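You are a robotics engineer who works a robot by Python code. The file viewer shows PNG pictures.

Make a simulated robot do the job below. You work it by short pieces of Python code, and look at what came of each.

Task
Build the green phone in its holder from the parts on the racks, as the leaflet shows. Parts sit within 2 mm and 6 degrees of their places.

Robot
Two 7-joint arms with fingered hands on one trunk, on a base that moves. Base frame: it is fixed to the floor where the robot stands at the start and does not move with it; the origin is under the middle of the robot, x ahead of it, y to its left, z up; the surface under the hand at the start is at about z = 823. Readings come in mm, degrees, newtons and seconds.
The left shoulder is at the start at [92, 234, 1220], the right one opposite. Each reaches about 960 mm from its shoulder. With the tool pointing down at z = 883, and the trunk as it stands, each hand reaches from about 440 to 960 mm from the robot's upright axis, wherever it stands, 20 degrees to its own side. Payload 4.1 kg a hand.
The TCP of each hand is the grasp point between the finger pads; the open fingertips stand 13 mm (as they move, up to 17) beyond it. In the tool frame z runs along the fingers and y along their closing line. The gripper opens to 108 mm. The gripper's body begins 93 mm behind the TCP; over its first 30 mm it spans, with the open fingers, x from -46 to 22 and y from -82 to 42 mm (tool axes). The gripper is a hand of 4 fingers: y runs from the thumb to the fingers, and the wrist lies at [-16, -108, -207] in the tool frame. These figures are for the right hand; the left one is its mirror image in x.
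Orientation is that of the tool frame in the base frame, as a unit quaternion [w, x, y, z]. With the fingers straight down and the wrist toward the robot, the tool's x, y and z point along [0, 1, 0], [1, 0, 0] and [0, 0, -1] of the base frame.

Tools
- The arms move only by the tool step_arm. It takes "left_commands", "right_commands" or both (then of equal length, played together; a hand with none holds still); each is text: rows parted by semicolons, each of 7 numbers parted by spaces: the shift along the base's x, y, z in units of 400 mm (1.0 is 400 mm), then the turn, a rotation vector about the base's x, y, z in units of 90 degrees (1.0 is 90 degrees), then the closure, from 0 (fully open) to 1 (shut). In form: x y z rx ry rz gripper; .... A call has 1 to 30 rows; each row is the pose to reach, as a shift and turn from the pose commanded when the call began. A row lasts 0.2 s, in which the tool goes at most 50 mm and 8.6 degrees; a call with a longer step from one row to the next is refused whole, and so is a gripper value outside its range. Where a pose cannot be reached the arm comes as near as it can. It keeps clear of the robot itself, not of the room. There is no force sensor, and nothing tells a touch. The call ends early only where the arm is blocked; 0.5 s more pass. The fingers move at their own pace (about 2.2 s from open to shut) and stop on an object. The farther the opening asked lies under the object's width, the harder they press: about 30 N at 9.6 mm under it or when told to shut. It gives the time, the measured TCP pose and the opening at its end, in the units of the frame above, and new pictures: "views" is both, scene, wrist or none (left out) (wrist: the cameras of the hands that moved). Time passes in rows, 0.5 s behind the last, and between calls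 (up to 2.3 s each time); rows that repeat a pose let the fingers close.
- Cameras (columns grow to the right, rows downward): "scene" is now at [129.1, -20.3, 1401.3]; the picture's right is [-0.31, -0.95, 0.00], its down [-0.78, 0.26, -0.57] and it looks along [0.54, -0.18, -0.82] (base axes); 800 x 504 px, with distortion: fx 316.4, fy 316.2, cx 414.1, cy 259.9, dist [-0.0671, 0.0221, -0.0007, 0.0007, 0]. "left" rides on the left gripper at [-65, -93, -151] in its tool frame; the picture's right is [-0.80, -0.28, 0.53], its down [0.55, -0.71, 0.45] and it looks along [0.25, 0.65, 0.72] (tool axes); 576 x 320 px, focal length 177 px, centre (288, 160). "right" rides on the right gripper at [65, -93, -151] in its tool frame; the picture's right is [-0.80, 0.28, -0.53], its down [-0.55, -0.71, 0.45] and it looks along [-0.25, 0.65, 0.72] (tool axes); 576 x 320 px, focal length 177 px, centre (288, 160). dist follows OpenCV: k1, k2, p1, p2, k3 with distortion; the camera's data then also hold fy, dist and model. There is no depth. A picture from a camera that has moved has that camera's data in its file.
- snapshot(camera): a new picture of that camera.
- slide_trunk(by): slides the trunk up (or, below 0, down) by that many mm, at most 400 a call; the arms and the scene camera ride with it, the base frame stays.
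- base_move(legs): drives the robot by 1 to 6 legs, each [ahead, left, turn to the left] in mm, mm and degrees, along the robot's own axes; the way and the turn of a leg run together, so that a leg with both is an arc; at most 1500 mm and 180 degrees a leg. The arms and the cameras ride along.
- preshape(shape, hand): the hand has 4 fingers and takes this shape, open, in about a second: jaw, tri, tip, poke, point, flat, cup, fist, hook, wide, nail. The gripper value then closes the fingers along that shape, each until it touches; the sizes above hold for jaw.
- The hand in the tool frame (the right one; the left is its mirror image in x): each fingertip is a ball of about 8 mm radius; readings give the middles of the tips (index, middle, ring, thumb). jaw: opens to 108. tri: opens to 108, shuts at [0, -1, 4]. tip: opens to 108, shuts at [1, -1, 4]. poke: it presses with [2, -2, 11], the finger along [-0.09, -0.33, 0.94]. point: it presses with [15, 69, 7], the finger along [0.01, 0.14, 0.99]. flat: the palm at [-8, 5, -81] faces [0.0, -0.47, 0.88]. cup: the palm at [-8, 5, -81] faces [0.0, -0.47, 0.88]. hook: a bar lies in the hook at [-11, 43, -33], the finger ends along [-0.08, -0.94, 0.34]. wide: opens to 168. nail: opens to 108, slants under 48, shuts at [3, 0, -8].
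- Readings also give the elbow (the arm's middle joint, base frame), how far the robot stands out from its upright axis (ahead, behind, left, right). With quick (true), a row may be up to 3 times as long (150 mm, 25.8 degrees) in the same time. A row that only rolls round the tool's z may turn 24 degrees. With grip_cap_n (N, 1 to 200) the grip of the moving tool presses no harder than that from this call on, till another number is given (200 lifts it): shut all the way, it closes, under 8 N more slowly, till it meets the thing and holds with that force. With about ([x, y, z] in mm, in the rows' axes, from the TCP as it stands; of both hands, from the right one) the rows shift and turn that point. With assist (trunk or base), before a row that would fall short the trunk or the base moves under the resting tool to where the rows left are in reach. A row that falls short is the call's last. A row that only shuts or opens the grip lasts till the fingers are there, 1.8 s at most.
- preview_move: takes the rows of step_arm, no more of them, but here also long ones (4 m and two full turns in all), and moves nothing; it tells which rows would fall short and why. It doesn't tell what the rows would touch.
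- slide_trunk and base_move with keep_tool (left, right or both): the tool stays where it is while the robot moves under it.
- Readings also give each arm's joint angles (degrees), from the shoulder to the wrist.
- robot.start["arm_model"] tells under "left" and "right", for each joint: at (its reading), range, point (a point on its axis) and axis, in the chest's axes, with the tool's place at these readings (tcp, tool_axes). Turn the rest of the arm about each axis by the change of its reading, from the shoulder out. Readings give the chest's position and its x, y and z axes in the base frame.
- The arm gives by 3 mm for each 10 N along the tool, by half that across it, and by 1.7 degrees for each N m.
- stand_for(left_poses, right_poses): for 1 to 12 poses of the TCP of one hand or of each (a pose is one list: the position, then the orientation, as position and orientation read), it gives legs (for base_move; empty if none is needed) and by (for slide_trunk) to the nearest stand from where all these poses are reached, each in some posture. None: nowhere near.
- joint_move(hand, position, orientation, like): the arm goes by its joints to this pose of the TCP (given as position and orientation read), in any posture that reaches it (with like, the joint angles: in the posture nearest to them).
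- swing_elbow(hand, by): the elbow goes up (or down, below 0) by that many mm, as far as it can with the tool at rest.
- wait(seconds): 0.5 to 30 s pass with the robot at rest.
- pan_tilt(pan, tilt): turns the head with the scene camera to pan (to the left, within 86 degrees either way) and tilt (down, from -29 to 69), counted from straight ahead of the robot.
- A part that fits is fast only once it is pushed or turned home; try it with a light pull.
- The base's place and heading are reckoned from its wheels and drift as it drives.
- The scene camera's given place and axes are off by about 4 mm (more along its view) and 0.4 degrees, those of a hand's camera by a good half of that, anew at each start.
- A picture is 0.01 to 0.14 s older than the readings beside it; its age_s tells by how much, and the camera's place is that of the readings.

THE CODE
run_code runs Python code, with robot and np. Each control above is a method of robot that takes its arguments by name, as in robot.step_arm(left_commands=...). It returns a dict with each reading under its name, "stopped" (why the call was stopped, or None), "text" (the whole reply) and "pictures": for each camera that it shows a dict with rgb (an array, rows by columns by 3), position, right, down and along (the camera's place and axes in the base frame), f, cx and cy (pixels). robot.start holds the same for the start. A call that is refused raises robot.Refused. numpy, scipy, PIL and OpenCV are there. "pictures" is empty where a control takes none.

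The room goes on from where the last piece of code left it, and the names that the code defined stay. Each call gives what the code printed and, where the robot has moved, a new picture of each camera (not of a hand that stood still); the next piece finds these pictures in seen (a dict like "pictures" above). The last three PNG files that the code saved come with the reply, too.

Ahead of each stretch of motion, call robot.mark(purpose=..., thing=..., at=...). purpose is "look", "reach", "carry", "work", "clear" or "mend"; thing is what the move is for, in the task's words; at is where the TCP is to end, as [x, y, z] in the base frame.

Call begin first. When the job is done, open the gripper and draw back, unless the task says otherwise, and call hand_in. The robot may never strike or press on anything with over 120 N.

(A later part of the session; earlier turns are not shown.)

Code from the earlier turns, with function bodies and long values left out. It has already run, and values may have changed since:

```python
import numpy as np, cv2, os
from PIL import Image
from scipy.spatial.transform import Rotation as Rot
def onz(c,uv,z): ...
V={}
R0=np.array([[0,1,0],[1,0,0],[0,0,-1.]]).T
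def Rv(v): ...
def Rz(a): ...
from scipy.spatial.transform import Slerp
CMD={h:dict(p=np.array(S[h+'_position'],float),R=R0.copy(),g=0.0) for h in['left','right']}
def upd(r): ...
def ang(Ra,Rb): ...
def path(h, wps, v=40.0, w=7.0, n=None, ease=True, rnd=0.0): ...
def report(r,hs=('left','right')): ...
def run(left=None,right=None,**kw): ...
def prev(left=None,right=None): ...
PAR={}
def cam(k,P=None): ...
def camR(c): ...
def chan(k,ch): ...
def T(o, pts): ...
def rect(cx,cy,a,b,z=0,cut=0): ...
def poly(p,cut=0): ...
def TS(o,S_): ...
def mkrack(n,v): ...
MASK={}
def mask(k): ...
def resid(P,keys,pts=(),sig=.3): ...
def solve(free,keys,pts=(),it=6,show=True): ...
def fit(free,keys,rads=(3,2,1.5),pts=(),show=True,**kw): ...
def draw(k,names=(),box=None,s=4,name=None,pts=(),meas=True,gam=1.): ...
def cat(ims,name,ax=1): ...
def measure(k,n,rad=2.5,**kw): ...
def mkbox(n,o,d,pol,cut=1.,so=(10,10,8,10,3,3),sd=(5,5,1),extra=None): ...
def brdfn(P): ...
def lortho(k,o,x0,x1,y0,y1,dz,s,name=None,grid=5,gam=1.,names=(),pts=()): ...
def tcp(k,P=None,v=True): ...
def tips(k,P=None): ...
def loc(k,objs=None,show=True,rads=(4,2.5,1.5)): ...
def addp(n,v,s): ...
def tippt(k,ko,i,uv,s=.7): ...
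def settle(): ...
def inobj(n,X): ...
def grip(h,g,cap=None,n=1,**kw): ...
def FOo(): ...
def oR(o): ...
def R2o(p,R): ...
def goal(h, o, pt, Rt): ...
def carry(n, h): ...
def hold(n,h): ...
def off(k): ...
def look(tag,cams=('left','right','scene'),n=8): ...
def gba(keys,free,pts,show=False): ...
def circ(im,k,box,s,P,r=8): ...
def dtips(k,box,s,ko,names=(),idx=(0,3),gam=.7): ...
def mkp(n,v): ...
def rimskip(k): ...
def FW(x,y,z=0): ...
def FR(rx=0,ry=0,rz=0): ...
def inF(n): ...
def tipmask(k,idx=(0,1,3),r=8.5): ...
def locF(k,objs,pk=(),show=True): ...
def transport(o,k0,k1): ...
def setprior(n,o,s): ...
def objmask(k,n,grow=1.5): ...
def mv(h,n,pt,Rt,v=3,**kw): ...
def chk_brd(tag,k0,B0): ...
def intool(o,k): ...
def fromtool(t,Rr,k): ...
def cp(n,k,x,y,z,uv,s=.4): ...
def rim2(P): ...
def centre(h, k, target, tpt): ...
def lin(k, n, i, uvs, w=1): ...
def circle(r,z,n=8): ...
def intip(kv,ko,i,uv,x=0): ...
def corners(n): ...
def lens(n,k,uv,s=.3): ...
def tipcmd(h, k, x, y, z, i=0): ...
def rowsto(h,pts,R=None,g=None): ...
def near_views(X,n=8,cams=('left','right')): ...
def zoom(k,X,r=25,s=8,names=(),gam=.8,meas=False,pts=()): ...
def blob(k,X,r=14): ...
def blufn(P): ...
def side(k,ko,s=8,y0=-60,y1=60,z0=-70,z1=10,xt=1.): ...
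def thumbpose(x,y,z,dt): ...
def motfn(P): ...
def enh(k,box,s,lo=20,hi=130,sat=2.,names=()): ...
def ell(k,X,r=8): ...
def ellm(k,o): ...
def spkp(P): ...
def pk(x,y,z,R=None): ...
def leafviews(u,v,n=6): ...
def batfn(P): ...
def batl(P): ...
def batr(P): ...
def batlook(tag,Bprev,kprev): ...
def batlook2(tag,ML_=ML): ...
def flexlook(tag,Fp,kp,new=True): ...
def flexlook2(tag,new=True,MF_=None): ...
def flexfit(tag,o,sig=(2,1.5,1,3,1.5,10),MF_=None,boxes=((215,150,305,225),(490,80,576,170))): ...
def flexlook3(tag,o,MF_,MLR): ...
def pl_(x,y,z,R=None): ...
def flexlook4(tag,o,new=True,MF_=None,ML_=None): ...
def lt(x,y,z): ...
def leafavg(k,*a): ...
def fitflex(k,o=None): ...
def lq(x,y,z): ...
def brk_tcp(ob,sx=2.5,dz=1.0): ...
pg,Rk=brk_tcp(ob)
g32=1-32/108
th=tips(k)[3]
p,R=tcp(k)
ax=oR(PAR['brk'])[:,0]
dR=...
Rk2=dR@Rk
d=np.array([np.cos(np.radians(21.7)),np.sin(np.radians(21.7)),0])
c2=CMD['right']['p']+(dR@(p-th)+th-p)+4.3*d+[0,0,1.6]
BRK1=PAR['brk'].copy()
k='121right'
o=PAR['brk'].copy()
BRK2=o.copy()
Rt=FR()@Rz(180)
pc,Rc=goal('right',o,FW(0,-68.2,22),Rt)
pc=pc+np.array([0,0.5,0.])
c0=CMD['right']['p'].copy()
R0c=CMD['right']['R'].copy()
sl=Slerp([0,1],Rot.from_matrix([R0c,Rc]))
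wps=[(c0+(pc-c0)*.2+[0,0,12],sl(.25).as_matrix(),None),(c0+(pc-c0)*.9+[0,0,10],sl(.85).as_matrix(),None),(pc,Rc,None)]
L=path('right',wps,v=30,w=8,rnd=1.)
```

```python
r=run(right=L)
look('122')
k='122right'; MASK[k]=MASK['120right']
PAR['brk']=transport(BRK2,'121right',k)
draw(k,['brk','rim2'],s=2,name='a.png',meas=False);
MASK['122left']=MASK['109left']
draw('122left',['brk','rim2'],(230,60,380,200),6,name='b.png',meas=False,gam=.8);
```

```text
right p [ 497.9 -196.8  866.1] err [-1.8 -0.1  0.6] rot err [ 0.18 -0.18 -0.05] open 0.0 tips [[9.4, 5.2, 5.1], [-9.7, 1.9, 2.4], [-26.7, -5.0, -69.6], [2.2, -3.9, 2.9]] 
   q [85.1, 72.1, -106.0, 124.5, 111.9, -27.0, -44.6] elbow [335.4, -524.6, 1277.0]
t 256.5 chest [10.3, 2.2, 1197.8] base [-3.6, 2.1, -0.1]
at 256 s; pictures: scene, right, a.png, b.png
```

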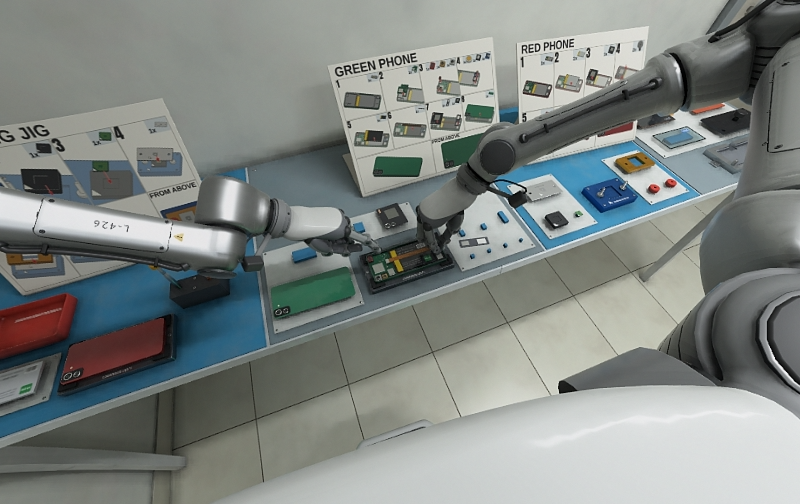

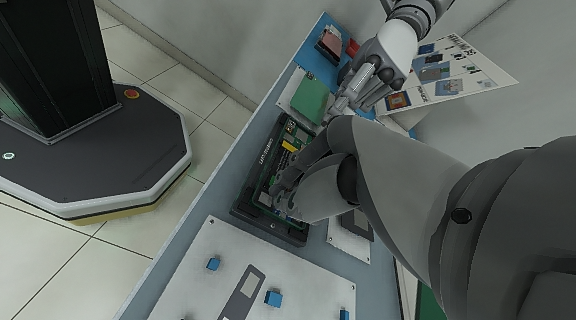

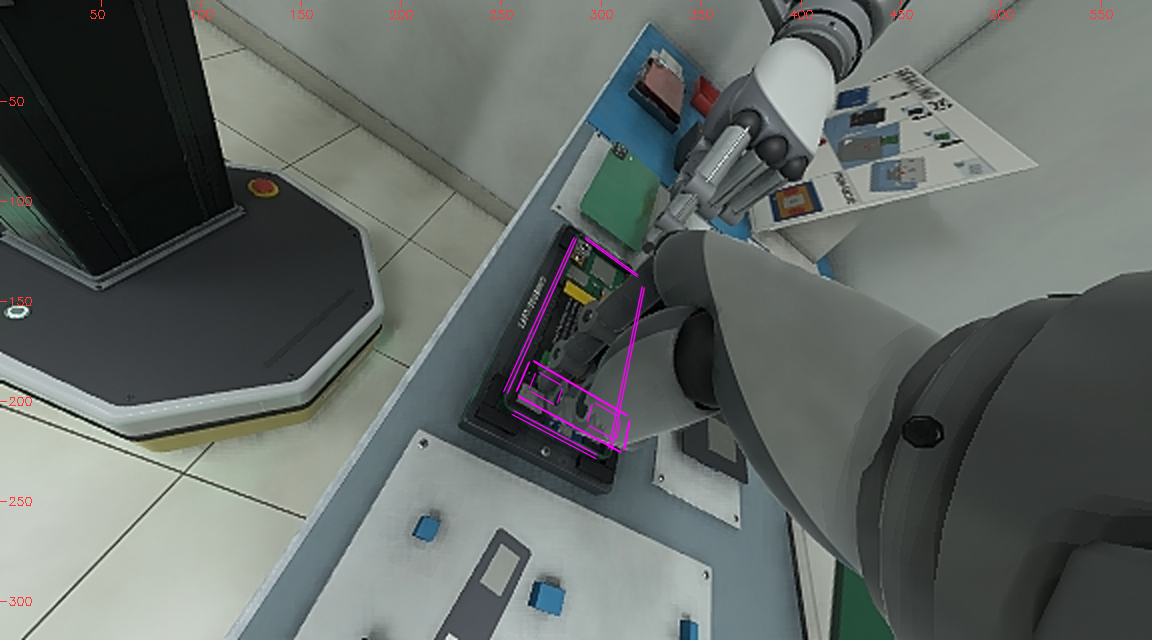

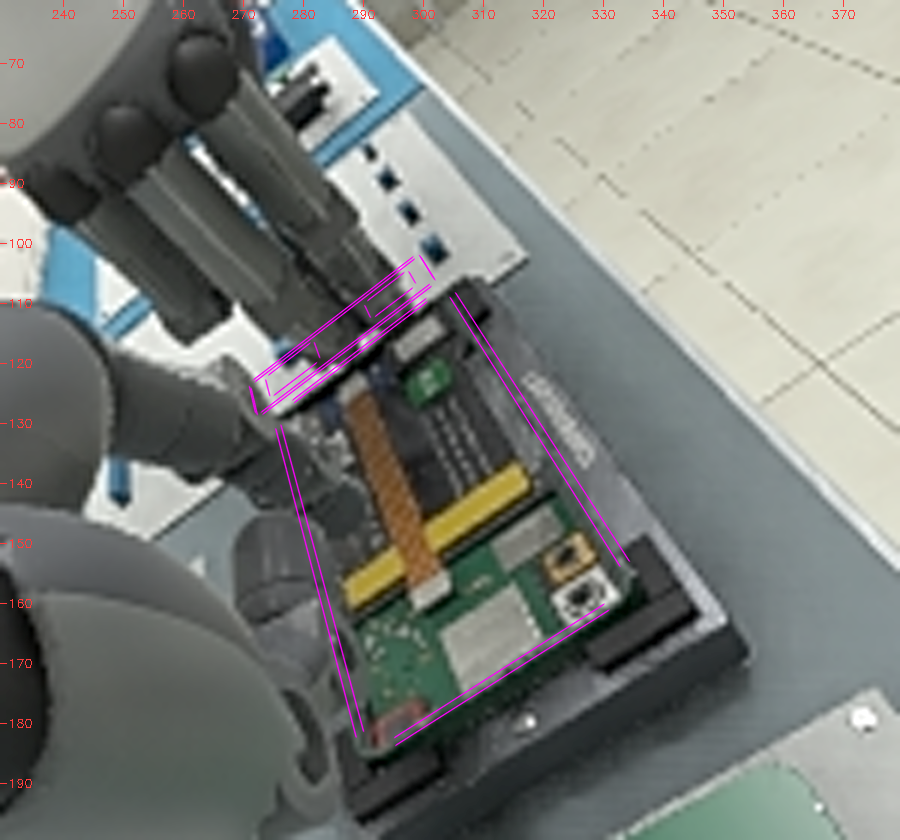

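```python
k='122right'
MASK[k]=[[(268,190),(277,165),(296,140),(330,112),(365,112),(470,163),(576,138),(576,320),(425,320),(420,280),(362,210),(328,222),(300,228),(272,214)]]
loc(k,['rC','rim2'])
c=cam(k)
print(onz(c,np.array([[251,264],[265,274],[250,283]]),825.3).round(1))
draw(k,[],(170,230,330,320),7,name='a.png',meas=False,gam=1.);
draw('122scene',[],(440,200,540,275),10,name='b.png',meas=False,gam=1.);
```

```text
n 50 med px 0.045 out 0.0
  v_122right [-0.53  0.4  -0.21  0.08  0.07  0.06] +- [0.37 0.3  0.33 0.09 0.09 0.06]
[[ 507.6 -257.5  825.3]
 [ 525.6 -259.7  825.3]
 [ 514.  -271.8  825.3]]
at 256 s; pictures: a.png, b.png
```

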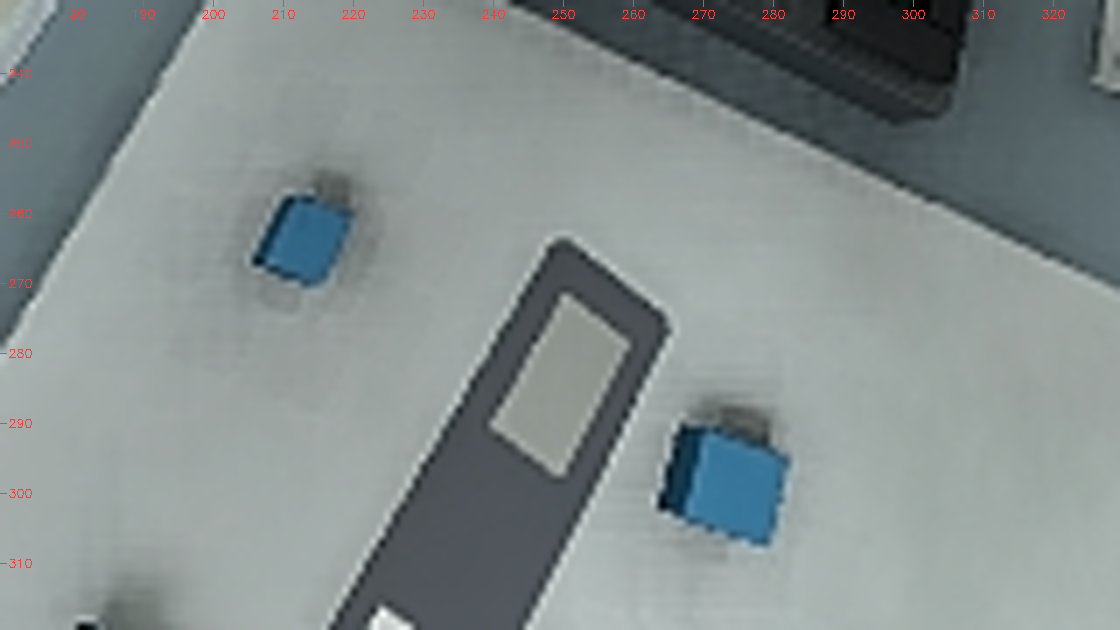

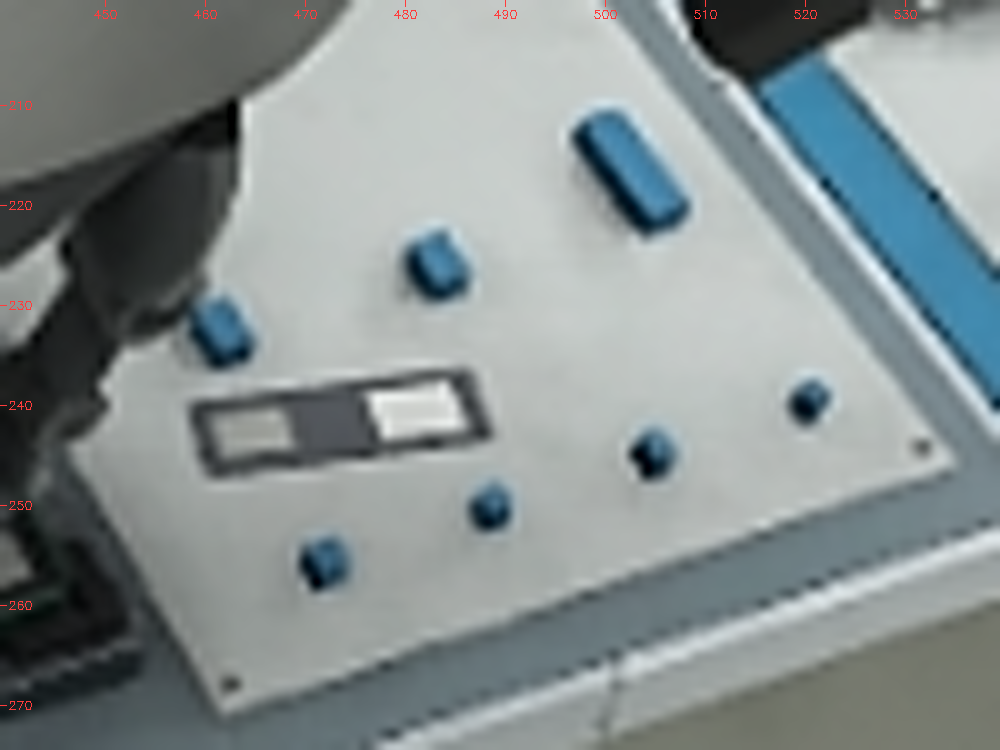

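```python
k='122right'
setprior('brk',[512.5,-292,825.3,82,0,0],[5,5,.3,5,.3,.3])
cam('122scene')
print([ (kk,PAR['v_'+kk].round(2)) for kk in V if kk.endswith('scene') and 'v_'+kk in PAR][-4:])
fit(['brk'],[(k,'brk')],rads=(8,4,2,1.5))
print(PAR['brk'].round(2))
c=cam(k)
print('P1',onz(c,np.array([[269.3,290.3],[282.2,294.6],[279.5,307.5],[267.3,303.3]]),833).round(1))
print('Pn',onz(c,np.array([[211.8,257.3],[219.8,260],[214.6,270.5],[207.3,267.6]]),833).round(1))
c=cam('110right')
for uv in [(227,309),(268,309),(302,309),(330,310),(249,233),(326,240)]: print(uv,onz(c,np.array([uv],float),833).round(1))
for kk in ['58right','59right','60right','61right','62right','66right','67right','68right','73right','74right','75right','76right','77right','97right','98right','99right','100right','101right','102right','103right']:
    st=V[kk]['st']; print(kk,st['right_shape'],st['right_opening'],tcp(kk)[0].round(1),np.array(st['right_fingertips'])[[0,3]].tolist(),off(kk).round(1))
Image.fromarray(zoom(k,PAR['brk'][:3]+[0,15,0],r=45,s=9,names=['brk'],meas=True)).save('a.png')
```

```text
[('69scene', array([0., 0., 0., 0., 0., 0.])), ('71bscene', array([0., 0., 0., 0., 0., 0.])), ('73scene', array([0., 0., 0., 0., 0., 0.])), ('122scene', array([0., 0., 0., 0., 0., 0.]))]
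n 24 med px 0.073 out 0.0
  brk [ 511.09 -292.95  825.22   81.39    0.07    0.03] +- [0.15 0.13 0.29 0.37 0.29 0.3 ]
[ 511.09 -292.95  825.22   81.39    0.07    0.03]
P1 [[ 531.9 -271.1  833. ]
 [ 546.6 -269.7  833. ]
 [ 547.4 -279.5  833. ]
 [ 534.  -280.5  833. ]]
Pn [[ 468.6 -267.9  833. ]
 [ 476.1 -267.   833. ]
 [ 476.3 -275.5  833. ]
 [ 469.5 -275.8  833. ]]
(227, 309) [[ 473.6 -270.6  833. ]]
(268, 309) [[ 476.  -312.1  833. ]]
(302, 309) [[ 478.5 -353.9  833. ]]
(330, 310) [[ 480.  -394.7  833. ]]
(249, 233) [[ 540.4 -274.7  833. ]]
(326, 240) [[ 556.8 -389.7  833. ]]
58right nail 43.3 [ 570.  -273.7  845.7] [[1.5, 22.0, -6.7], [-3.8, -36.7, -3.5]] [-1.6 -1.  -0.3]
59right nail 29.0 [ 571.1 -274.1  825.4] [[1.9, 21.7, -7.4], [-0.3, -22.7, -9.2]] [-1.1 -0.9  0.5]
60right nail 14.5 [ 569.7 -274.2  825.5] [[3.4, 14.8, -7.3], [1.6, -15.2, -9.6]] [-1.4 -1.1  0.5]
61right nail 14.4 [ 517.8 -197.2  849.8] [[3.4, 14.8, -7.3], [0.6, -13.8, -8.6]] [-1.5 -0.9 -0.1]
62right nail 14.4 [ 517.8 -196.9  844.6] [[3.4, 14.8, -7.3], [1.1, -15.1, -9.0]] [-1.9 -0.6  0.2]
66right nail 21.8 [ 481.6 -397.4  844.8] [[1.3, 18.9, -8.7], [-0.4, -19.2, -9.2]] [-2.1 -1.5  0. ]
67right nail 21.8 [ 482.3 -397.1  833.9] [[1.3, 18.9, -8.7], [-0.4, -19.2, -9.2]] [-2.1 -1.6 -0.7]
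68right nail 3.1 [ 482.3 -397.   834.9] [[2.6, 9.4, -7.2], [2.2, -9.5, -8.2]] [-2.1 -1.5 -0.4]
73right nail 26.0 [ 512.9 -273.2  835.8] [[2.4, 21.8, -6.2], [-0.2, -21.6, -9.1]] [-3.  -0.5 -1.8]
74right nail 26.1 [ 514.9 -274.5  826.5] [[2.4, 21.8, -6.2], [-0.2, -21.6, -9.1]] [-2.3 -1.1 -1.7]
75right nail 15.3 [ 514.7 -274.5  827.8] [[2.1, 16.0, -7.2], [0.9, -17.2, -8.4]] [-1.9 -1.   0.1]
76right nail 14.9 [ 488.3 -199.7  850.2] [[2.1, 16.0, -7.2], [0.5, -16.4, -7.8]] [-2.1  0.4  0.5]
77right nail 14.7 [ 488.3 -200.9  847.7] [[2.1, 16.0, -7.2], [1.8, -17.4, -7.8]] [-2.6  1.   1. ]
97right nail 16.8 [ 634.7 -289.4  832.5] [[2.3, 15.5, -7.3], [1.3, -17.2, -8.8]] [-2.8 -0.4 -0.6]
98right nail 0.0 [ 634.3 -289.4  833.3] [[2.8, 7.4, -7.6], [1.6, -9.8, -8.8]] [-3.2 -0.4  0.2]
99right nail 0.0 [ 634.8 -289.6  853.1] [[2.3, 6.7, -7.1], [2.7, -8.1, -9.0]] [-2.7 -0.6 -0.9]
100right nail 0.0 [ 512.3 -140.2  851.2] [[3.6, 5.9, -8.5], [2.7, -8.1, -9.0]] [-2.7  2.  -0.7]
101right nail 0.0 [ 512.3 -143.7  843.6] [[3.9, 4.7, -8.0], [2.7, -8.1, -9.0]] [-1.8  1.4 -0.8]
102right nail 14.3 [ 511.8 -143.4  843.8] [[1.4, 14.5, -7.0], [0.7, -15.6, -8.8]] [-1.5  1.4  0.2]
103right nail 16.0 [ 517.5 -141.7  843.3] [[2.2, 15.3, -7.8], [0.7, -15.6, -8.8]] [-3.2  0.8 -0.4]
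at 256 s; pictures: a.png
```

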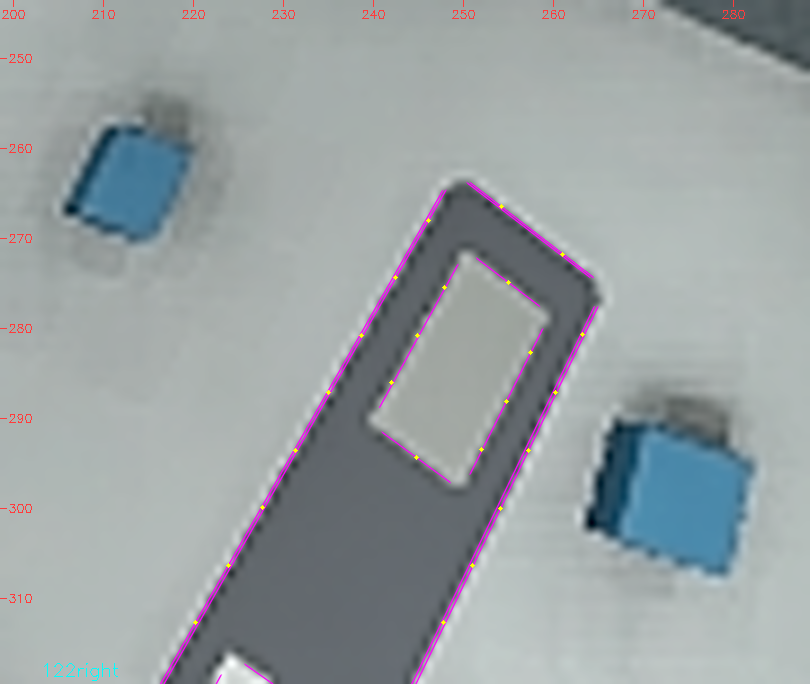

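```python
BRK3=PAR['brk'].copy()
Rn=Rz(BRK3[3]-90)@R0
pg=np.array([BRK3[0],BRK3[1],825.4])-Rn@np.array([1.5,0,0])
offr=np.array([-2.1,-0.8,-0.3])
robot.mark(purpose='mend',thing='bracket (slipped out, pick it up again)',at=pg.tolist())
c0=CMD['right']['p'].copy()
h1=pg-offr+[0,0,42]
L=path('right',[(c0+(h1-c0)*.4+[0,0,5],Slerp([0,1],Rot.from_matrix([CMD['right']['R'],Rn]))(.4).as_matrix(),None),(h1,Rn,None)],v=30,w=8,rnd=1.)
print(len(L)); pv=prev(right=L)
if pv['text'].startswith('every'):
    r=run(right=L)
    r=robot.preshape(shape='nail',hand='right'); upd(r); CMD['right']['g']=0.
    g32=1-32/108
    h2=pg-offr+[0,0,12]
    L=[(h1+(h2-h1)*f,Rn,g32) for f in (.05,.15,.28,.42,.56,.7,.82,.92,.98,1.)]
    r=run(right=L,grip_cap_n=5)
    look('123',('right',))
    draw('123right',['brk','rC'],s=2,name='a.png',meas=False);
```

```text
14
every row is in reach
right fingertips at the last pose, as now bent (base frame): [[516.0, -285.0, 863.0], [511.0, -305.0, 865.0], [502.0, -321.0, 938.0], [507.0, -292.0, 865.0]]
right p [ 510.9 -294.8  868.5] err [-2.1 -1.2  0.8] rot err [0.5  0.13 0.17] open 0.0 tips [[9.5, 4.8, 4.1], [-8.6, 1.6, 3.1], [-26.8, -5.7, -65.5], [2.2, -3.9, 2.9]] 
   q [47.6, 79.3, -81.8, 138.9, 19.1, -69.4, 99.4] elbow [241.0, -589.0, 1175.6]
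t 259.8 chest [8.4, 1.5, 1202.3] base [-3.6, 2.1, -0.1]
right p [ 509.5 -294.5  837.9] err [-3.5 -0.9  0.2] rot err [0.34 0.14 0.17] open 32.6 tips [[1.6, 23.2, -7.9], [-10.7, -4.3, -50.9], [-27.4, -6.5, -60.6], [-1.7, -25.4, -9.1]] 
   q [45.9, 77.2, -83.8, 136.1, 15.4, -68.2, 100.6] elbow [249.4, -584.1, 1152.6]
t 263.2 chest [9.5, 3.1, 1198.6] base [-3.6, 2.1, -0.1]
at 263 s; pictures: scene, right, a.png
```

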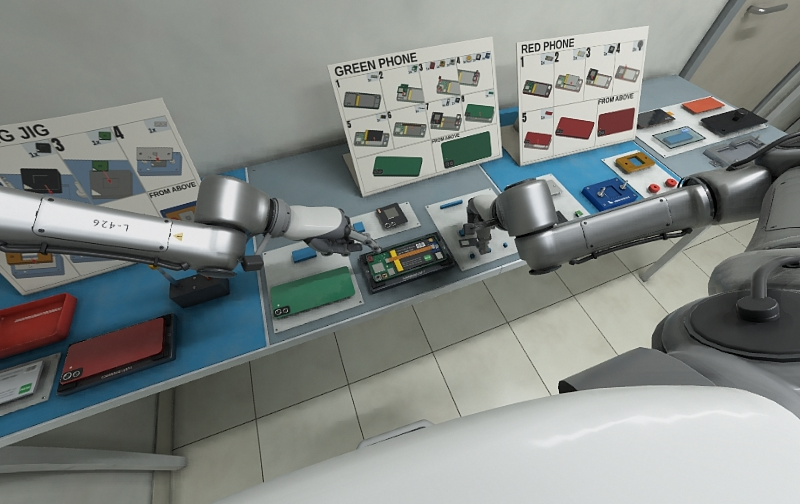

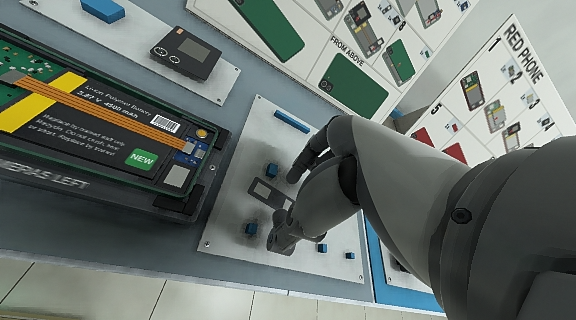

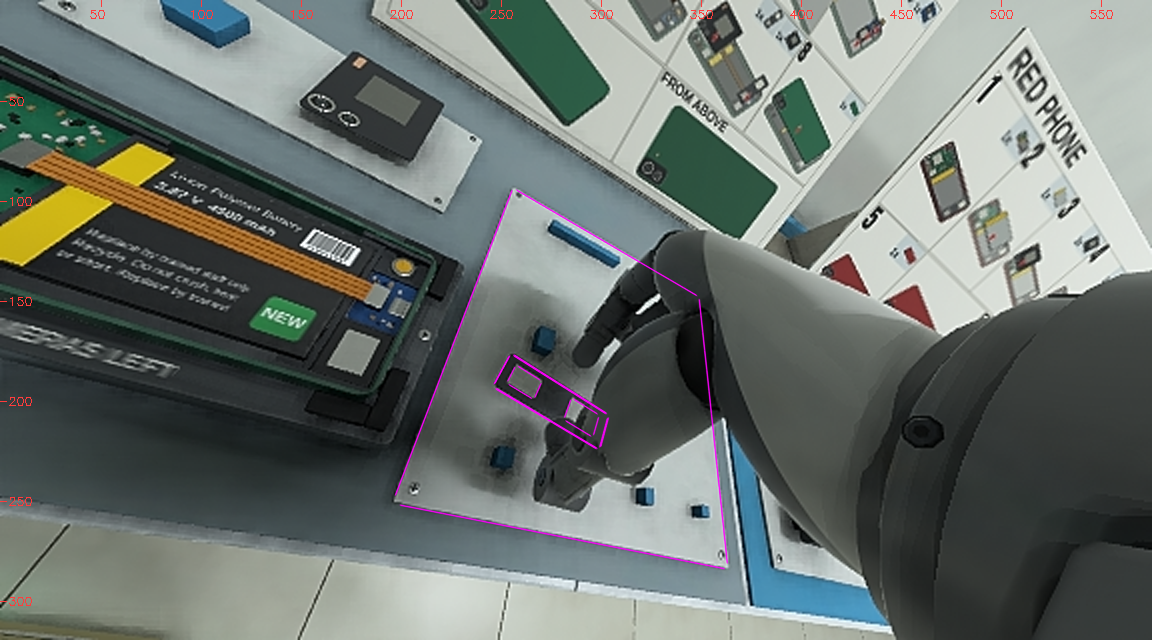

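```python
k='123right'
MASK[k]=[[(284,180),(290,160),(305,138),(330,112),(365,112),(470,163),(576,138),(576,320),(425,320),(420,280),(362,214),(328,243),(298,245),(294,258),(264,252),(266,230),(271,208),(283,206),(291,208),(296,186)]]
loc(k,['rC','rB','top'])
setprior('brk',BRK3,[1,1,.3,1,.3,.3]); fit(['brk'],[(k,'brk'),('122right','brk')],rads=(2.5,1.5))
print((PAR['brk']-BRK3).round(2), intool(PAR['brk'],k)[0].round(2), off(k).round(2))
BRK3=PAR['brk'].copy()
c1=centre('right',k,np.array([BRK3[0],BRK3[1],824.7]),[1.0,-0.7,0]); print(c1,CMD['right']['p'])
c0=CMD['right']['p'].copy()
r=run(right=[(c0+(c1-c0)*np.array([min(1,f*1.6),min(1,f*1.6),f]),Rn,g32) for f in (.35,.7,.92,1.)])
look('124',('right',)); k='124right'; MASK[k]=MASK['123right']
loc(k,['rC','rB','top'])
print(tcp(k)[0].round(2),intool(PAR['brk'],k)[0].round(2), off(k).round(2))
Image.fromarray(zoom(k,PAR['brk'][:3],r=45,s=9,names=['brk'],pts=list(tips(k)))).save('a.png')
```

```text
n 149 med px 0.053 out 0.0
  v_123right [-0.06  0.78  0.   -0.02  0.04 -0.06] +- [0.18 0.18 0.09 0.04 0.05 0.02]
n 41 med px 0.081 out 0.0
  brk [ 511.08 -292.96  825.14   81.26    0.18    0.03] +- [0.13 0.1  0.24 0.3  0.28 0.29]
[-0.01 -0.01 -0.08 -0.13  0.11 -0.  ] [ 0.17  0.42 12.02] [-2.28  0.48 -0.54]
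[ 513.90207902 -294.52623526  825.2265588 ] [ 512.96560097 -293.62998834  837.7       ]
right p [ 512.1 -295.5  827. ] err [-1.8 -1.   1.8] rot err [ 0.32 -0.02  0.17] open 33.2 tips [[0.6, 24.5, -7.0], [-10.7, -4.3, -50.9], [-26.9, -7.3, -60.7], [0.0, -23.4, -9.5]] 
   q [44.7, 76.3, -83.9, 134.6, 13.9, -67.4, 100.8] elbow [245.6, -581.4, 1145.7]
t 264.3 chest [9.3, 3.3, 1198.7] base [-3.6, 2.1, -0.1]
n 150 med px 0.063 out 0.0
  v_124right [ 0.68 -0.04 -0.06 -0.05  0.14  0.02] +- [0.17 0.17 0.08 0.04 0.05 0.02]
[ 511.85 -294.16  825.79] [ 1.07 -0.94  0.66] [-2.05  0.36  0.57]
at 264 s; pictures: scene, right, a.png
```

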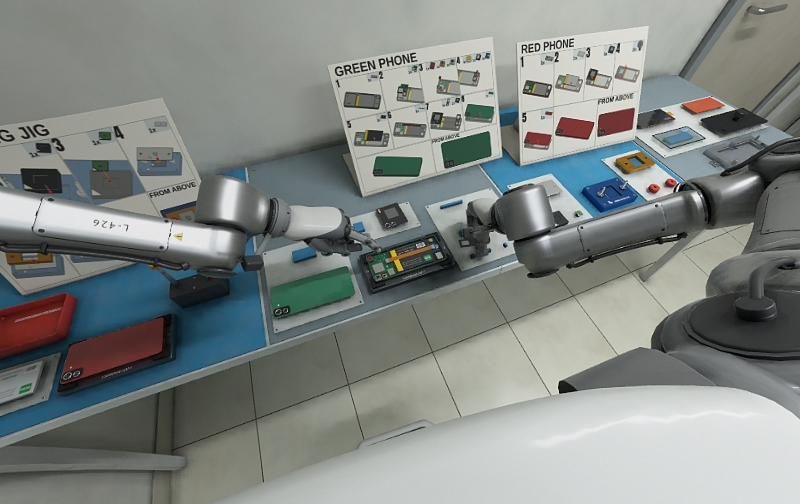

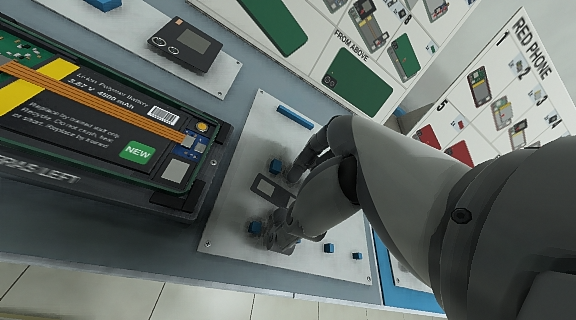

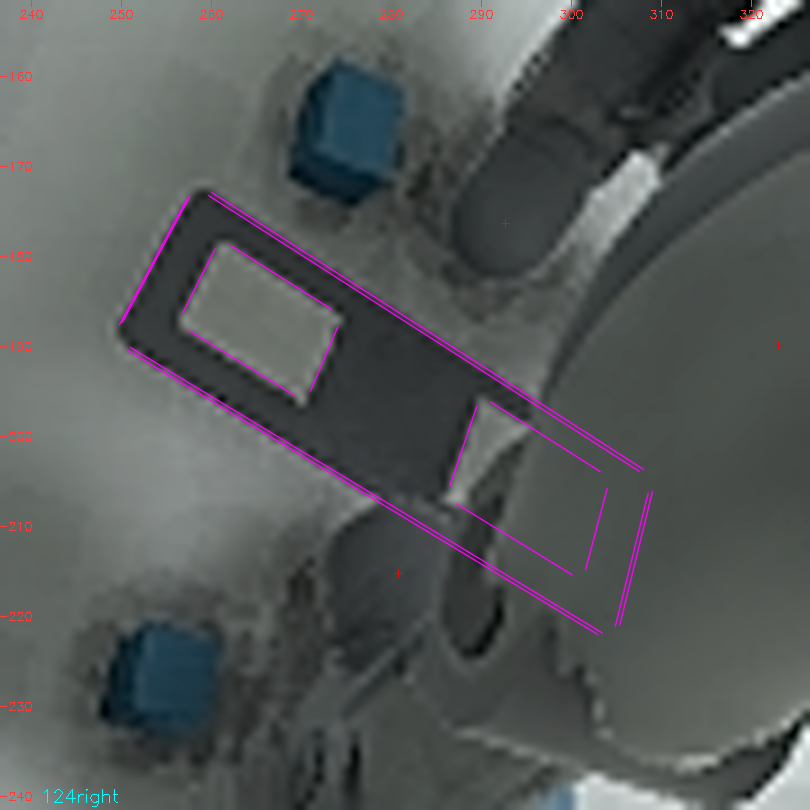

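```python
r=grip('right',1.,cap=5)
look('125',('right',)); k='125right'
MRN=[[(281,183),(286,168),(305,138),(330,112),(365,112),(470,163),(576,138),(576,320),(425,320),(420,280),(362,214),(328,238),(298,240),(294,252),(264,246),(266,225),(273,203),(285,199),(291,202),(293,192),(286,190)]]
MASK[k]=MRN; loc(k,['rC','rB','top'])
Image.fromarray(zoom(k,PAR['brk'][:3],r=45,s=9,names=['brk'],pts=list(tips(k)))).save('a.png')
print(inobj('brk',tips(k)).round(2))
```

```text
right p [ 511.6 -295.5  826.7] err [-2.3 -1.   1.5] rot err [0.34 0.14 0.17] open 6.1 tips [[2.8, 13.9, -7.2], [-10.7, -4.3, -50.9], [-26.9, -7.3, -60.7], [3.2, -6.5, -9.3]] 
   q [44.7, 76.3, -83.9, 134.6, 14.0, -67.4, 100.8] elbow [245.6, -581.4, 1145.7]
t 266.0 chest [9.2, 3.3, 1198.6] base [-3.6, 2.1, -0.1]
n 150 med px 0.071 out 0.0
  v_125right [ 0.7   0.04 -0.09 -0.05  0.14  0.01] +- [0.17 0.17 0.08 0.04 0.05 0.02]
[[  1.74 -14.28   7.6 ]
 [-12.22   3.77  51.22]
 [-28.51   6.64  60.9 ]
 [  1.98   6.12   9.73]]
at 266 s; pictures: scene, right, a.png
```

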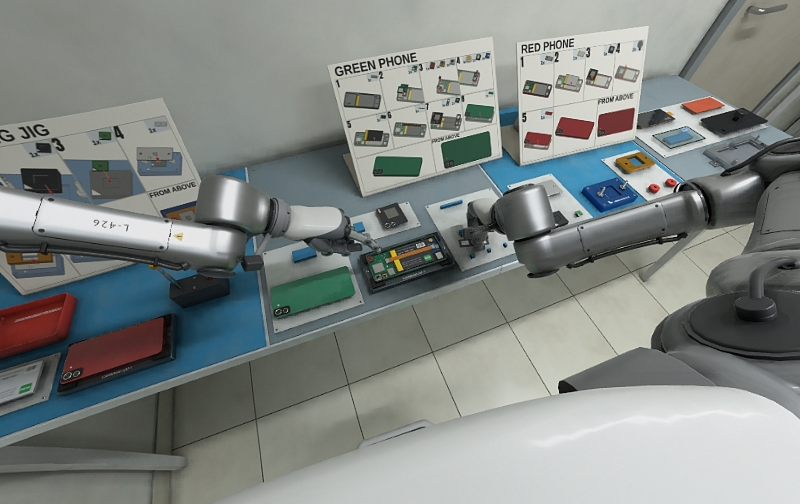

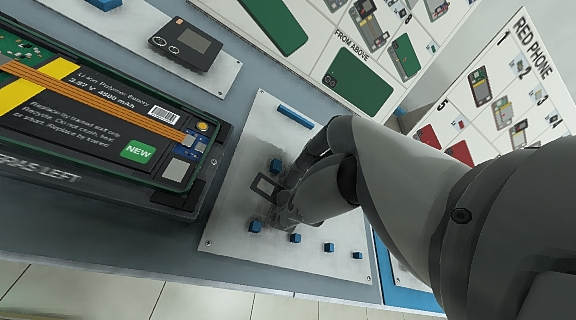

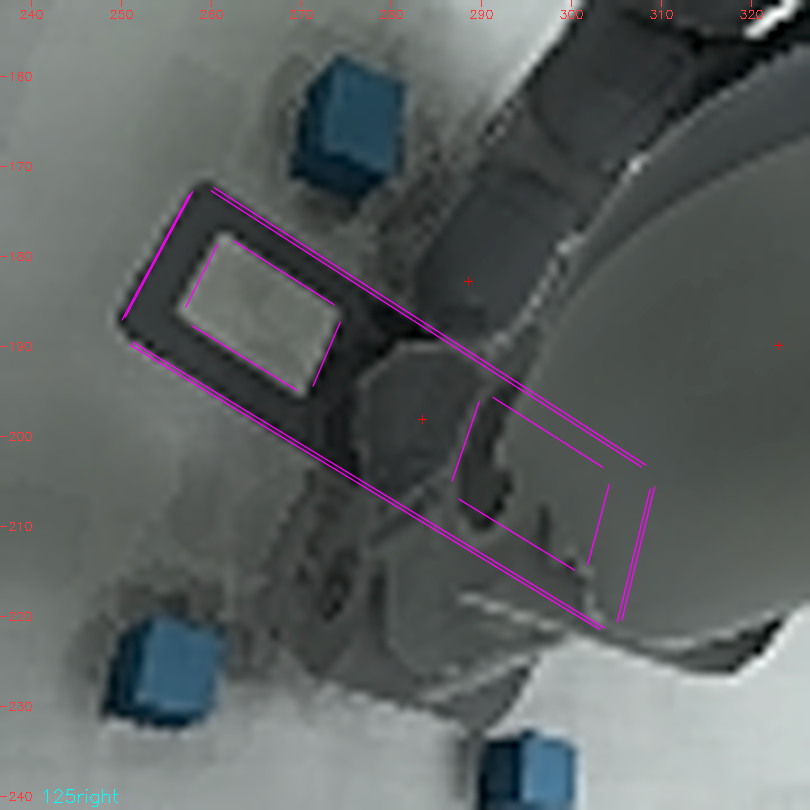

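```python
c0=CMD['right']['p'].copy()
r=run(right=rowsto('right',[c0+[0,0,2.5],c0+[0,0,6]]))
look('126',('right',)); k='126right'; MASK[k]=MRN; loc(k,['rC','rB','top'])
Image.fromarray(zoom(k,PAR['brk'][:3],r=45,s=9,names=['brk'],pts=list(tips(k)))).save('a.png')
print(inobj('brk',tips(k)).round(2))
```

```text
right p [ 512.2 -295.3  830.5] err [-1.7 -0.8 -0.7] rot err [0.34 0.14 0.17] open 0.0 tips [[2.4, 7.7, -5.4], [-8.8, -4.2, -52.2], [-26.9, -7.3, -60.7], [2.8, -5.6, -8.9]] 
   q [45.0, 76.6, -83.7, 135.1, 14.6, -67.7, 100.6] elbow [245.0, -582.9, 1149.2]
t 266.9 chest [9.5, 3.1, 1198.6] base [-3.6, 2.1, -0.1]
n 151 med px 0.072 out 0.0
  v_126right [0.23 1.99 0.13 0.07 0.05 0.02] +- [0.17 0.17 0.08 0.04 0.05 0.02]
[[  1.64  -8.59  10.03]
 [ -9.98   3.11  56.78]
 [-28.16   6.07  65.15]
 [  1.92   4.71  13.57]]
at 267 s; pictures: scene, right, a.png
```

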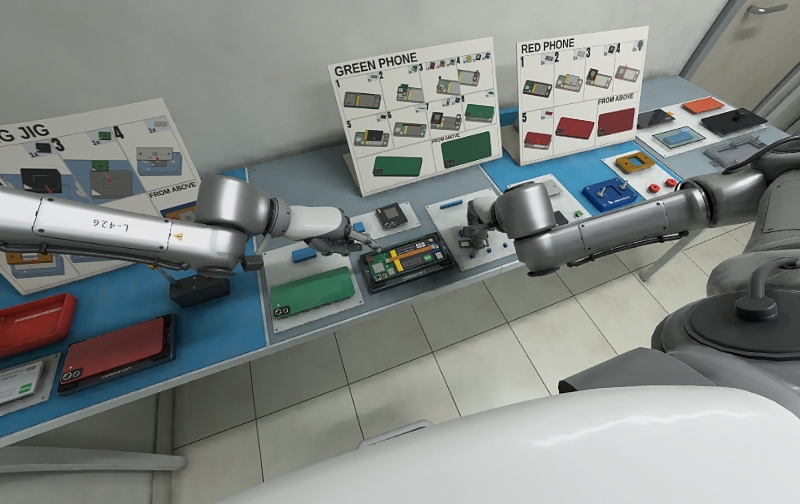

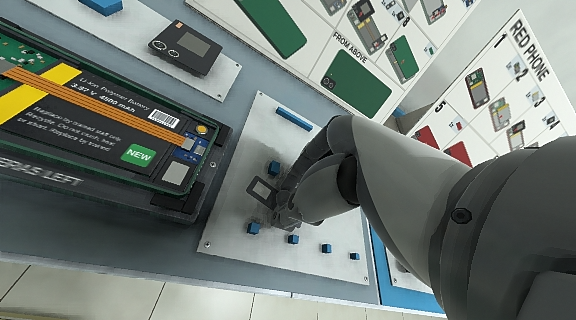

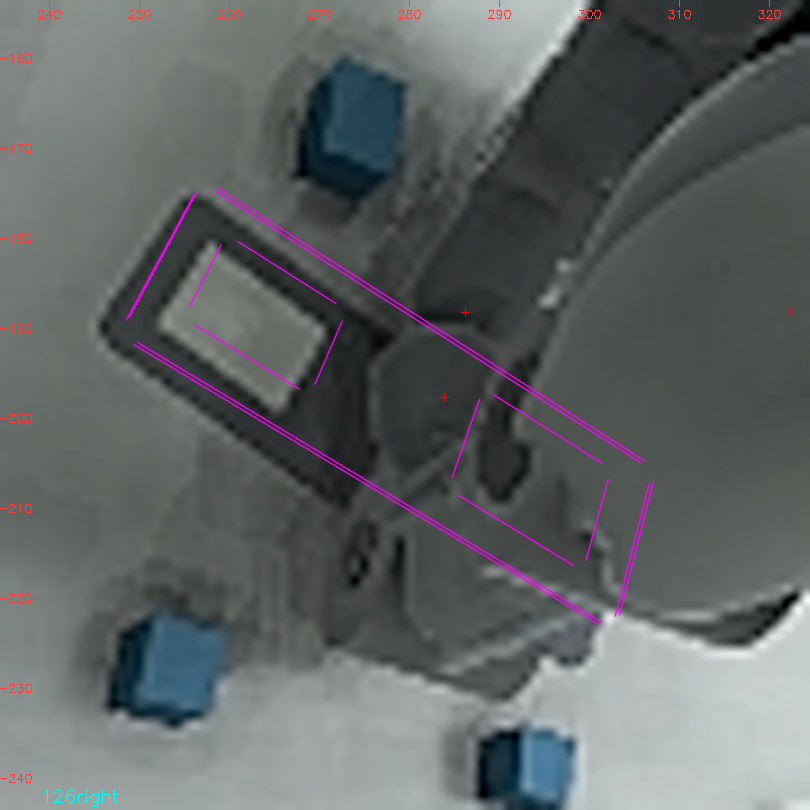

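```python
MASK[k]=[[(279,186),(286,168),(305,138),(330,112),(365,112),(470,163),(576,138),(576,320),(425,320),(420,280),(362,214),(328,228),(298,230),(292,234),(268,228),(270,212),(274,205),(274,193)]]
o=BRK3.copy(); o[:2]+=[-5,0]; o[2]+=1.5; o[3]-=4
setprior('brk',o,[4,4,4,6,8,6]); fit(['brk'],[(k,'brk')],rads=(4,2.5,1.5,1.2))
print(PAR['brk'].round(2), inobj('brk',tips(k)).round(2))
cat([zoom(k,PAR['brk'][:3],r=45,s=9,names=['brk'],meas=True),enh(k,(240,170,310,240),11,lo=10,hi=130,sat=1.5)],'a.png');
look('126',('left','scene'))
draw('126scene',[],(440,200,540,275),10,name='b.png',meas=False,gam=.8);
```

```text
n 15 med px 0.05 out 0.0
  brk [ 506.72 -290.3   825.52   76.35    1.03    0.6 ] +- [1.09 0.62 2.09 1.87 1.92 3.48]
[ 506.72 -290.3   825.52   76.35    1.03    0.6 ] [[  0.72 -13.14   9.86]
 [-12.31  -1.79  56.32]
 [-30.76  -0.28  64.5 ]
 [ -0.17   0.18  13.19]]
at 267 s; pictures: a.png, b.png
```

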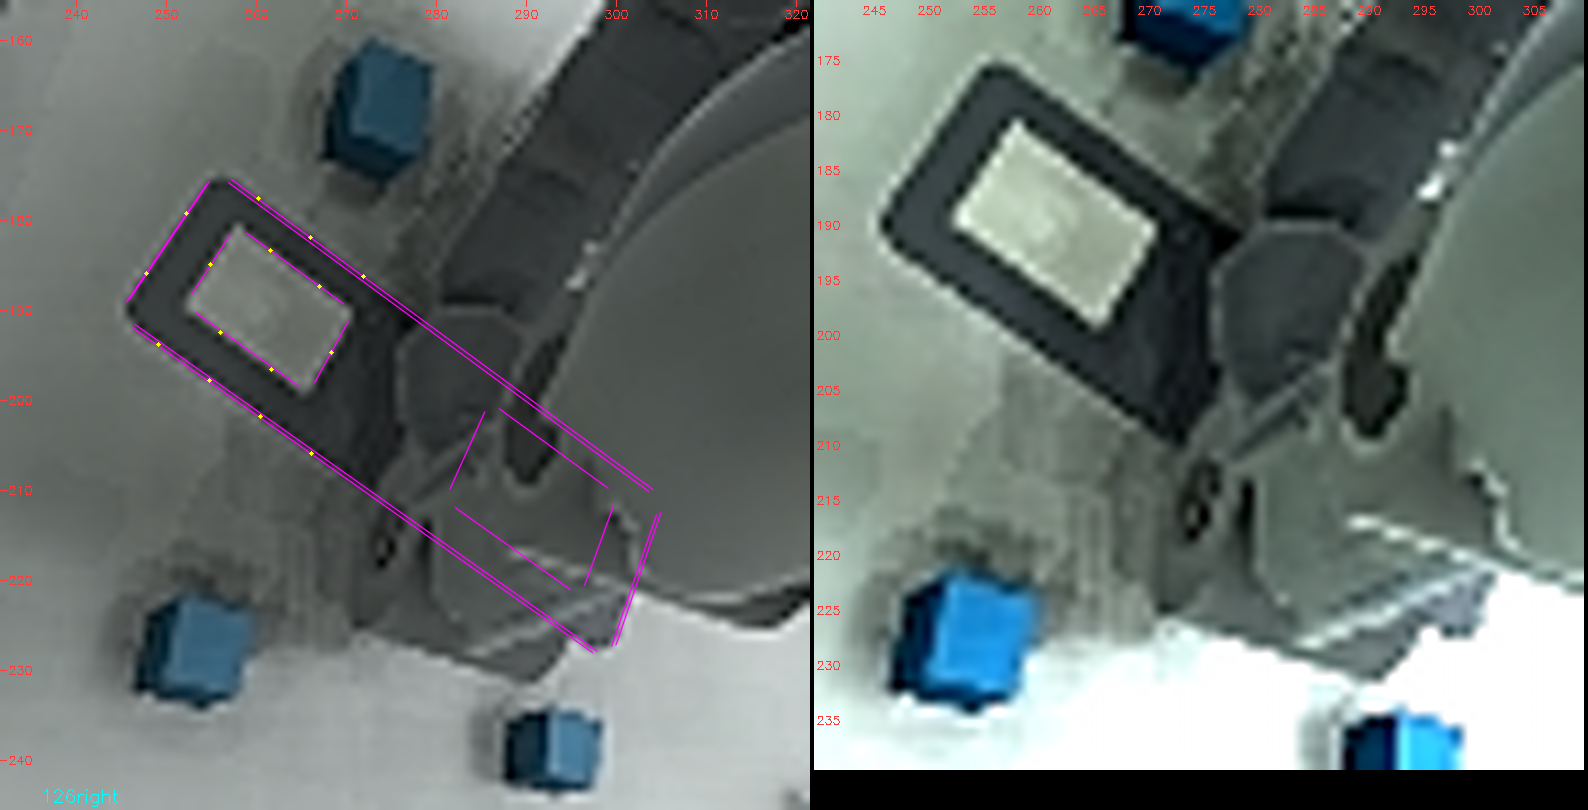

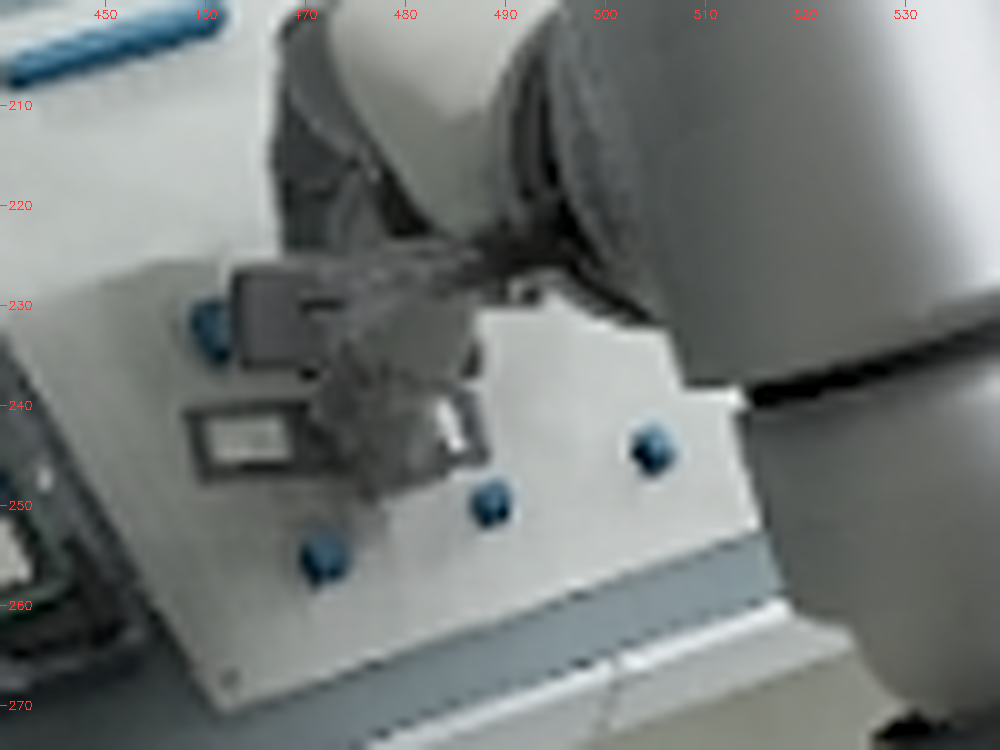

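```python
setprior('brk',[506.7,-290.3,825.2,76.35,0,0],[2,2,.1,3,.1,.1]); fit(['brk'],[(k,'brk')],rads=(2,1.5))
BRK4=PAR['brk'].copy()
Ry=Rz(-11.5)@R0
for sgn in (1,-1):
    Rn2=Rv(sgn*3.5*Ry[:,0])@Ry
    if (Rn2@np.array([0,-20,0]))[2]<0: break
tg=T(BRK4,np.array([[-2.5,0,0]]))[0]; tg[2]=824.4
offm=np.array([-2.1,0.4,-0.8])
c1=tg-Rn2@np.array([1.5,-0.3,0])-offm; c0=CMD['right']['p'].copy(); print(c0,c1)
g25=1-25/108
Rm=Slerp([0,1],Rot.from_matrix([Rn,Rn2]))
L=[(c0+[0,0,1.5],Rn,g25),(c0+[0,0,2]+(c1-c0)*[.4,.4,0],Rm(.4).as_matrix(),g25),(c1+[0,0,7.5],Rn2,g25),(c1+[0,0,4.5],Rn2,g25),(c1+[0,0,1.5],Rn2,g25),(c1,Rn2,g25)]
r=run(right=L,grip_cap_n=8)
look('127',('right',)); k='127right'; MASK[k]=MASK['123right']
loc(k,['rC','rB','top'])
print(tcp(k)[0].round(2),inobj('brk',tips(k)).round(2), off(k).round(2))
Image.fromarray(zoom(k,PAR['brk'][:3],r=45,s=9,names=['brk'],pts=list(tips(k)))).save('a.png')
```

```text
n 15 med px 0.076 out 0.0
  brk [ 506.88 -290.35  825.2    76.67    0.01    0.  ] +- [0.31 0.17 0.1  0.86 0.1  0.1 ]
[ 513.90207902 -294.52623526  831.2265588 ] [ 508.39873848 -294.71307711  825.21831456]
right p [ 507.1 -294.7  827.1] err [-1.3  0.   1.9] rot err [-0.   -0.25  0.13] open 24.8 tips [[0.4, 19.5, -6.9], [-8.8, -4.5, -50.6], [-26.9, -7.3, -60.7], [-0.3, -19.3, -8.4]] 
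   q [41.8, 75.1, -83.6, 135.7, 7.5, -72.2, 105.0] elbow [242.0, -582.5, 1133.5]
t 268.6 chest [9.1, 3.3, 1198.7] base [-3.6, 2.1, -0.1]
n 154 med px 0.068 out 0.02
  v_127right [ 0.45  0.07 -0.17  0.07  0.05  0.  ] +- [0.16 0.17 0.09 0.04 0.04 0.02]
[ 507.11 -294.52  825.8 ] [[ -2.96 -20.19   8.71]
 [-13.25   6.16  50.79]
 [-31.49   8.94  60.63]
 [ -5.02  18.58   7.78]] [-1.29  0.2   0.58]
at 269 s; pictures: scene, right, a.png
```

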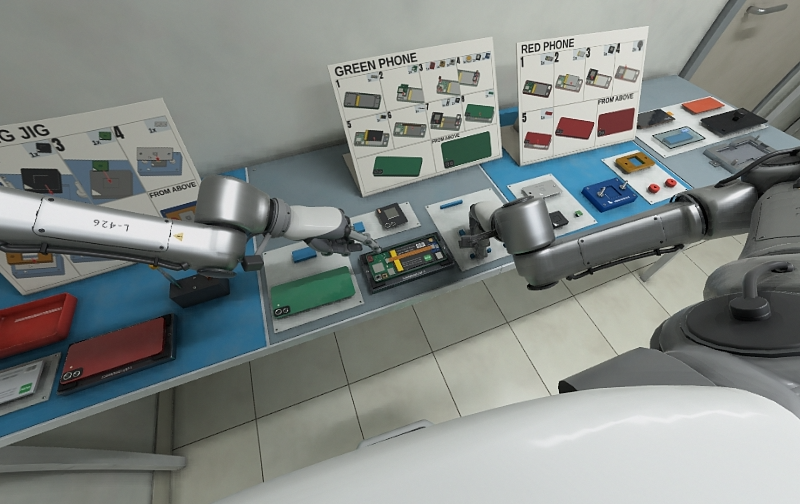

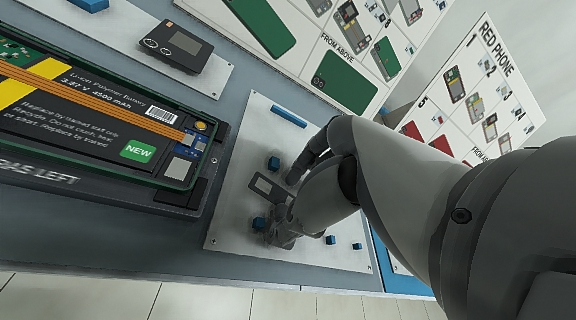

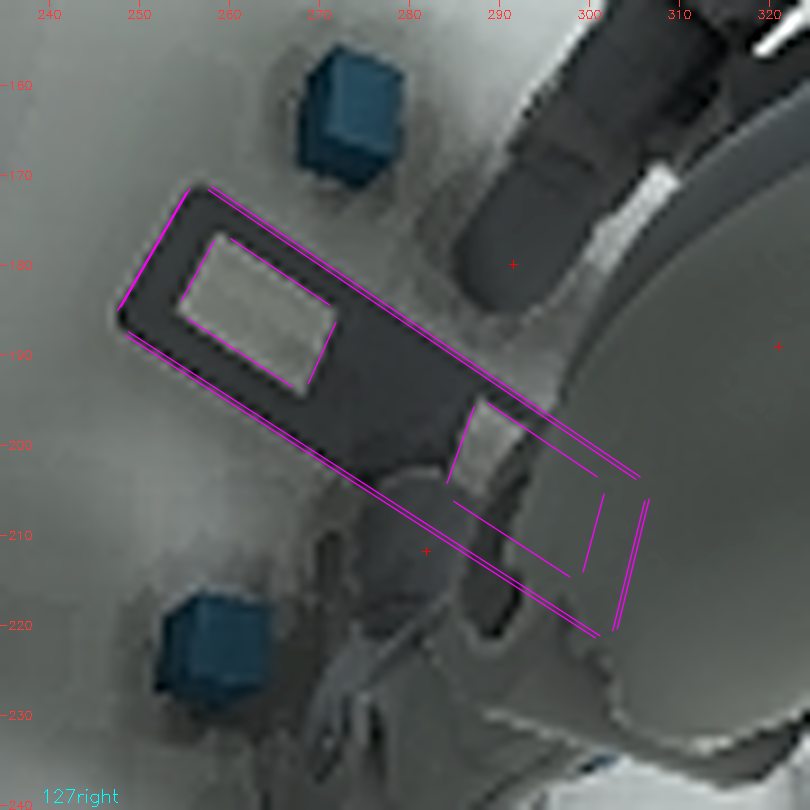

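```python
c0=CMD['right']['p'].copy()
r=run(right=[(c0+[0,0,-.7],Rn2,g25),(c0+[0,0,-.7],Rn2,1.)],grip_cap_n=6)
look('128',('right',)); k='128right'; MASK[k]=MRN
loc(k,['rC','rB','top'])
print(tcp(k)[0].round(2),inobj('brk',tips(k)).round(2), off(k).round(2))
Image.fromarray(zoom(k,PAR['brk'][:3],r=45,s=9,names=['brk'],pts=list(tips(k)))).save('a.png')
```

```text
right p [ 507.  -294.2  827. ] err [-1.4  0.5  2.5] rot err [ 0.16 -0.26  0.22] open 13.3 tips [[2.2, 14.6, -6.6], [-8.8, -4.5, -50.6], [-26.9, -7.3, -60.7], [1.0, -17.0, -8.8]] 
   q [41.8, 75.1, -83.6, 135.7, 7.5, -72.1, 105.0] elbow [242.0, -582.5, 1133.5]
t 269.4 chest [7.6, 2.6, 1197.6] base [-3.6, 2.1, -0.1]
n 153 med px 0.08 out 0.02
  v_128right [-0.75  0.36  0.57  0.1   0.07  0.02] +- [0.16 0.17 0.09 0.04 0.04 0.02]
[ 507.   -294.02  826.03] [[ -0.87 -15.03   8.35]
 [-12.87   6.37  51.  ]
 [-31.13   9.13  60.82]
 [ -3.22  16.58   8.55]] [-1.4   0.69  1.51]
at 269 s; pictures: scene, right, a.png
```

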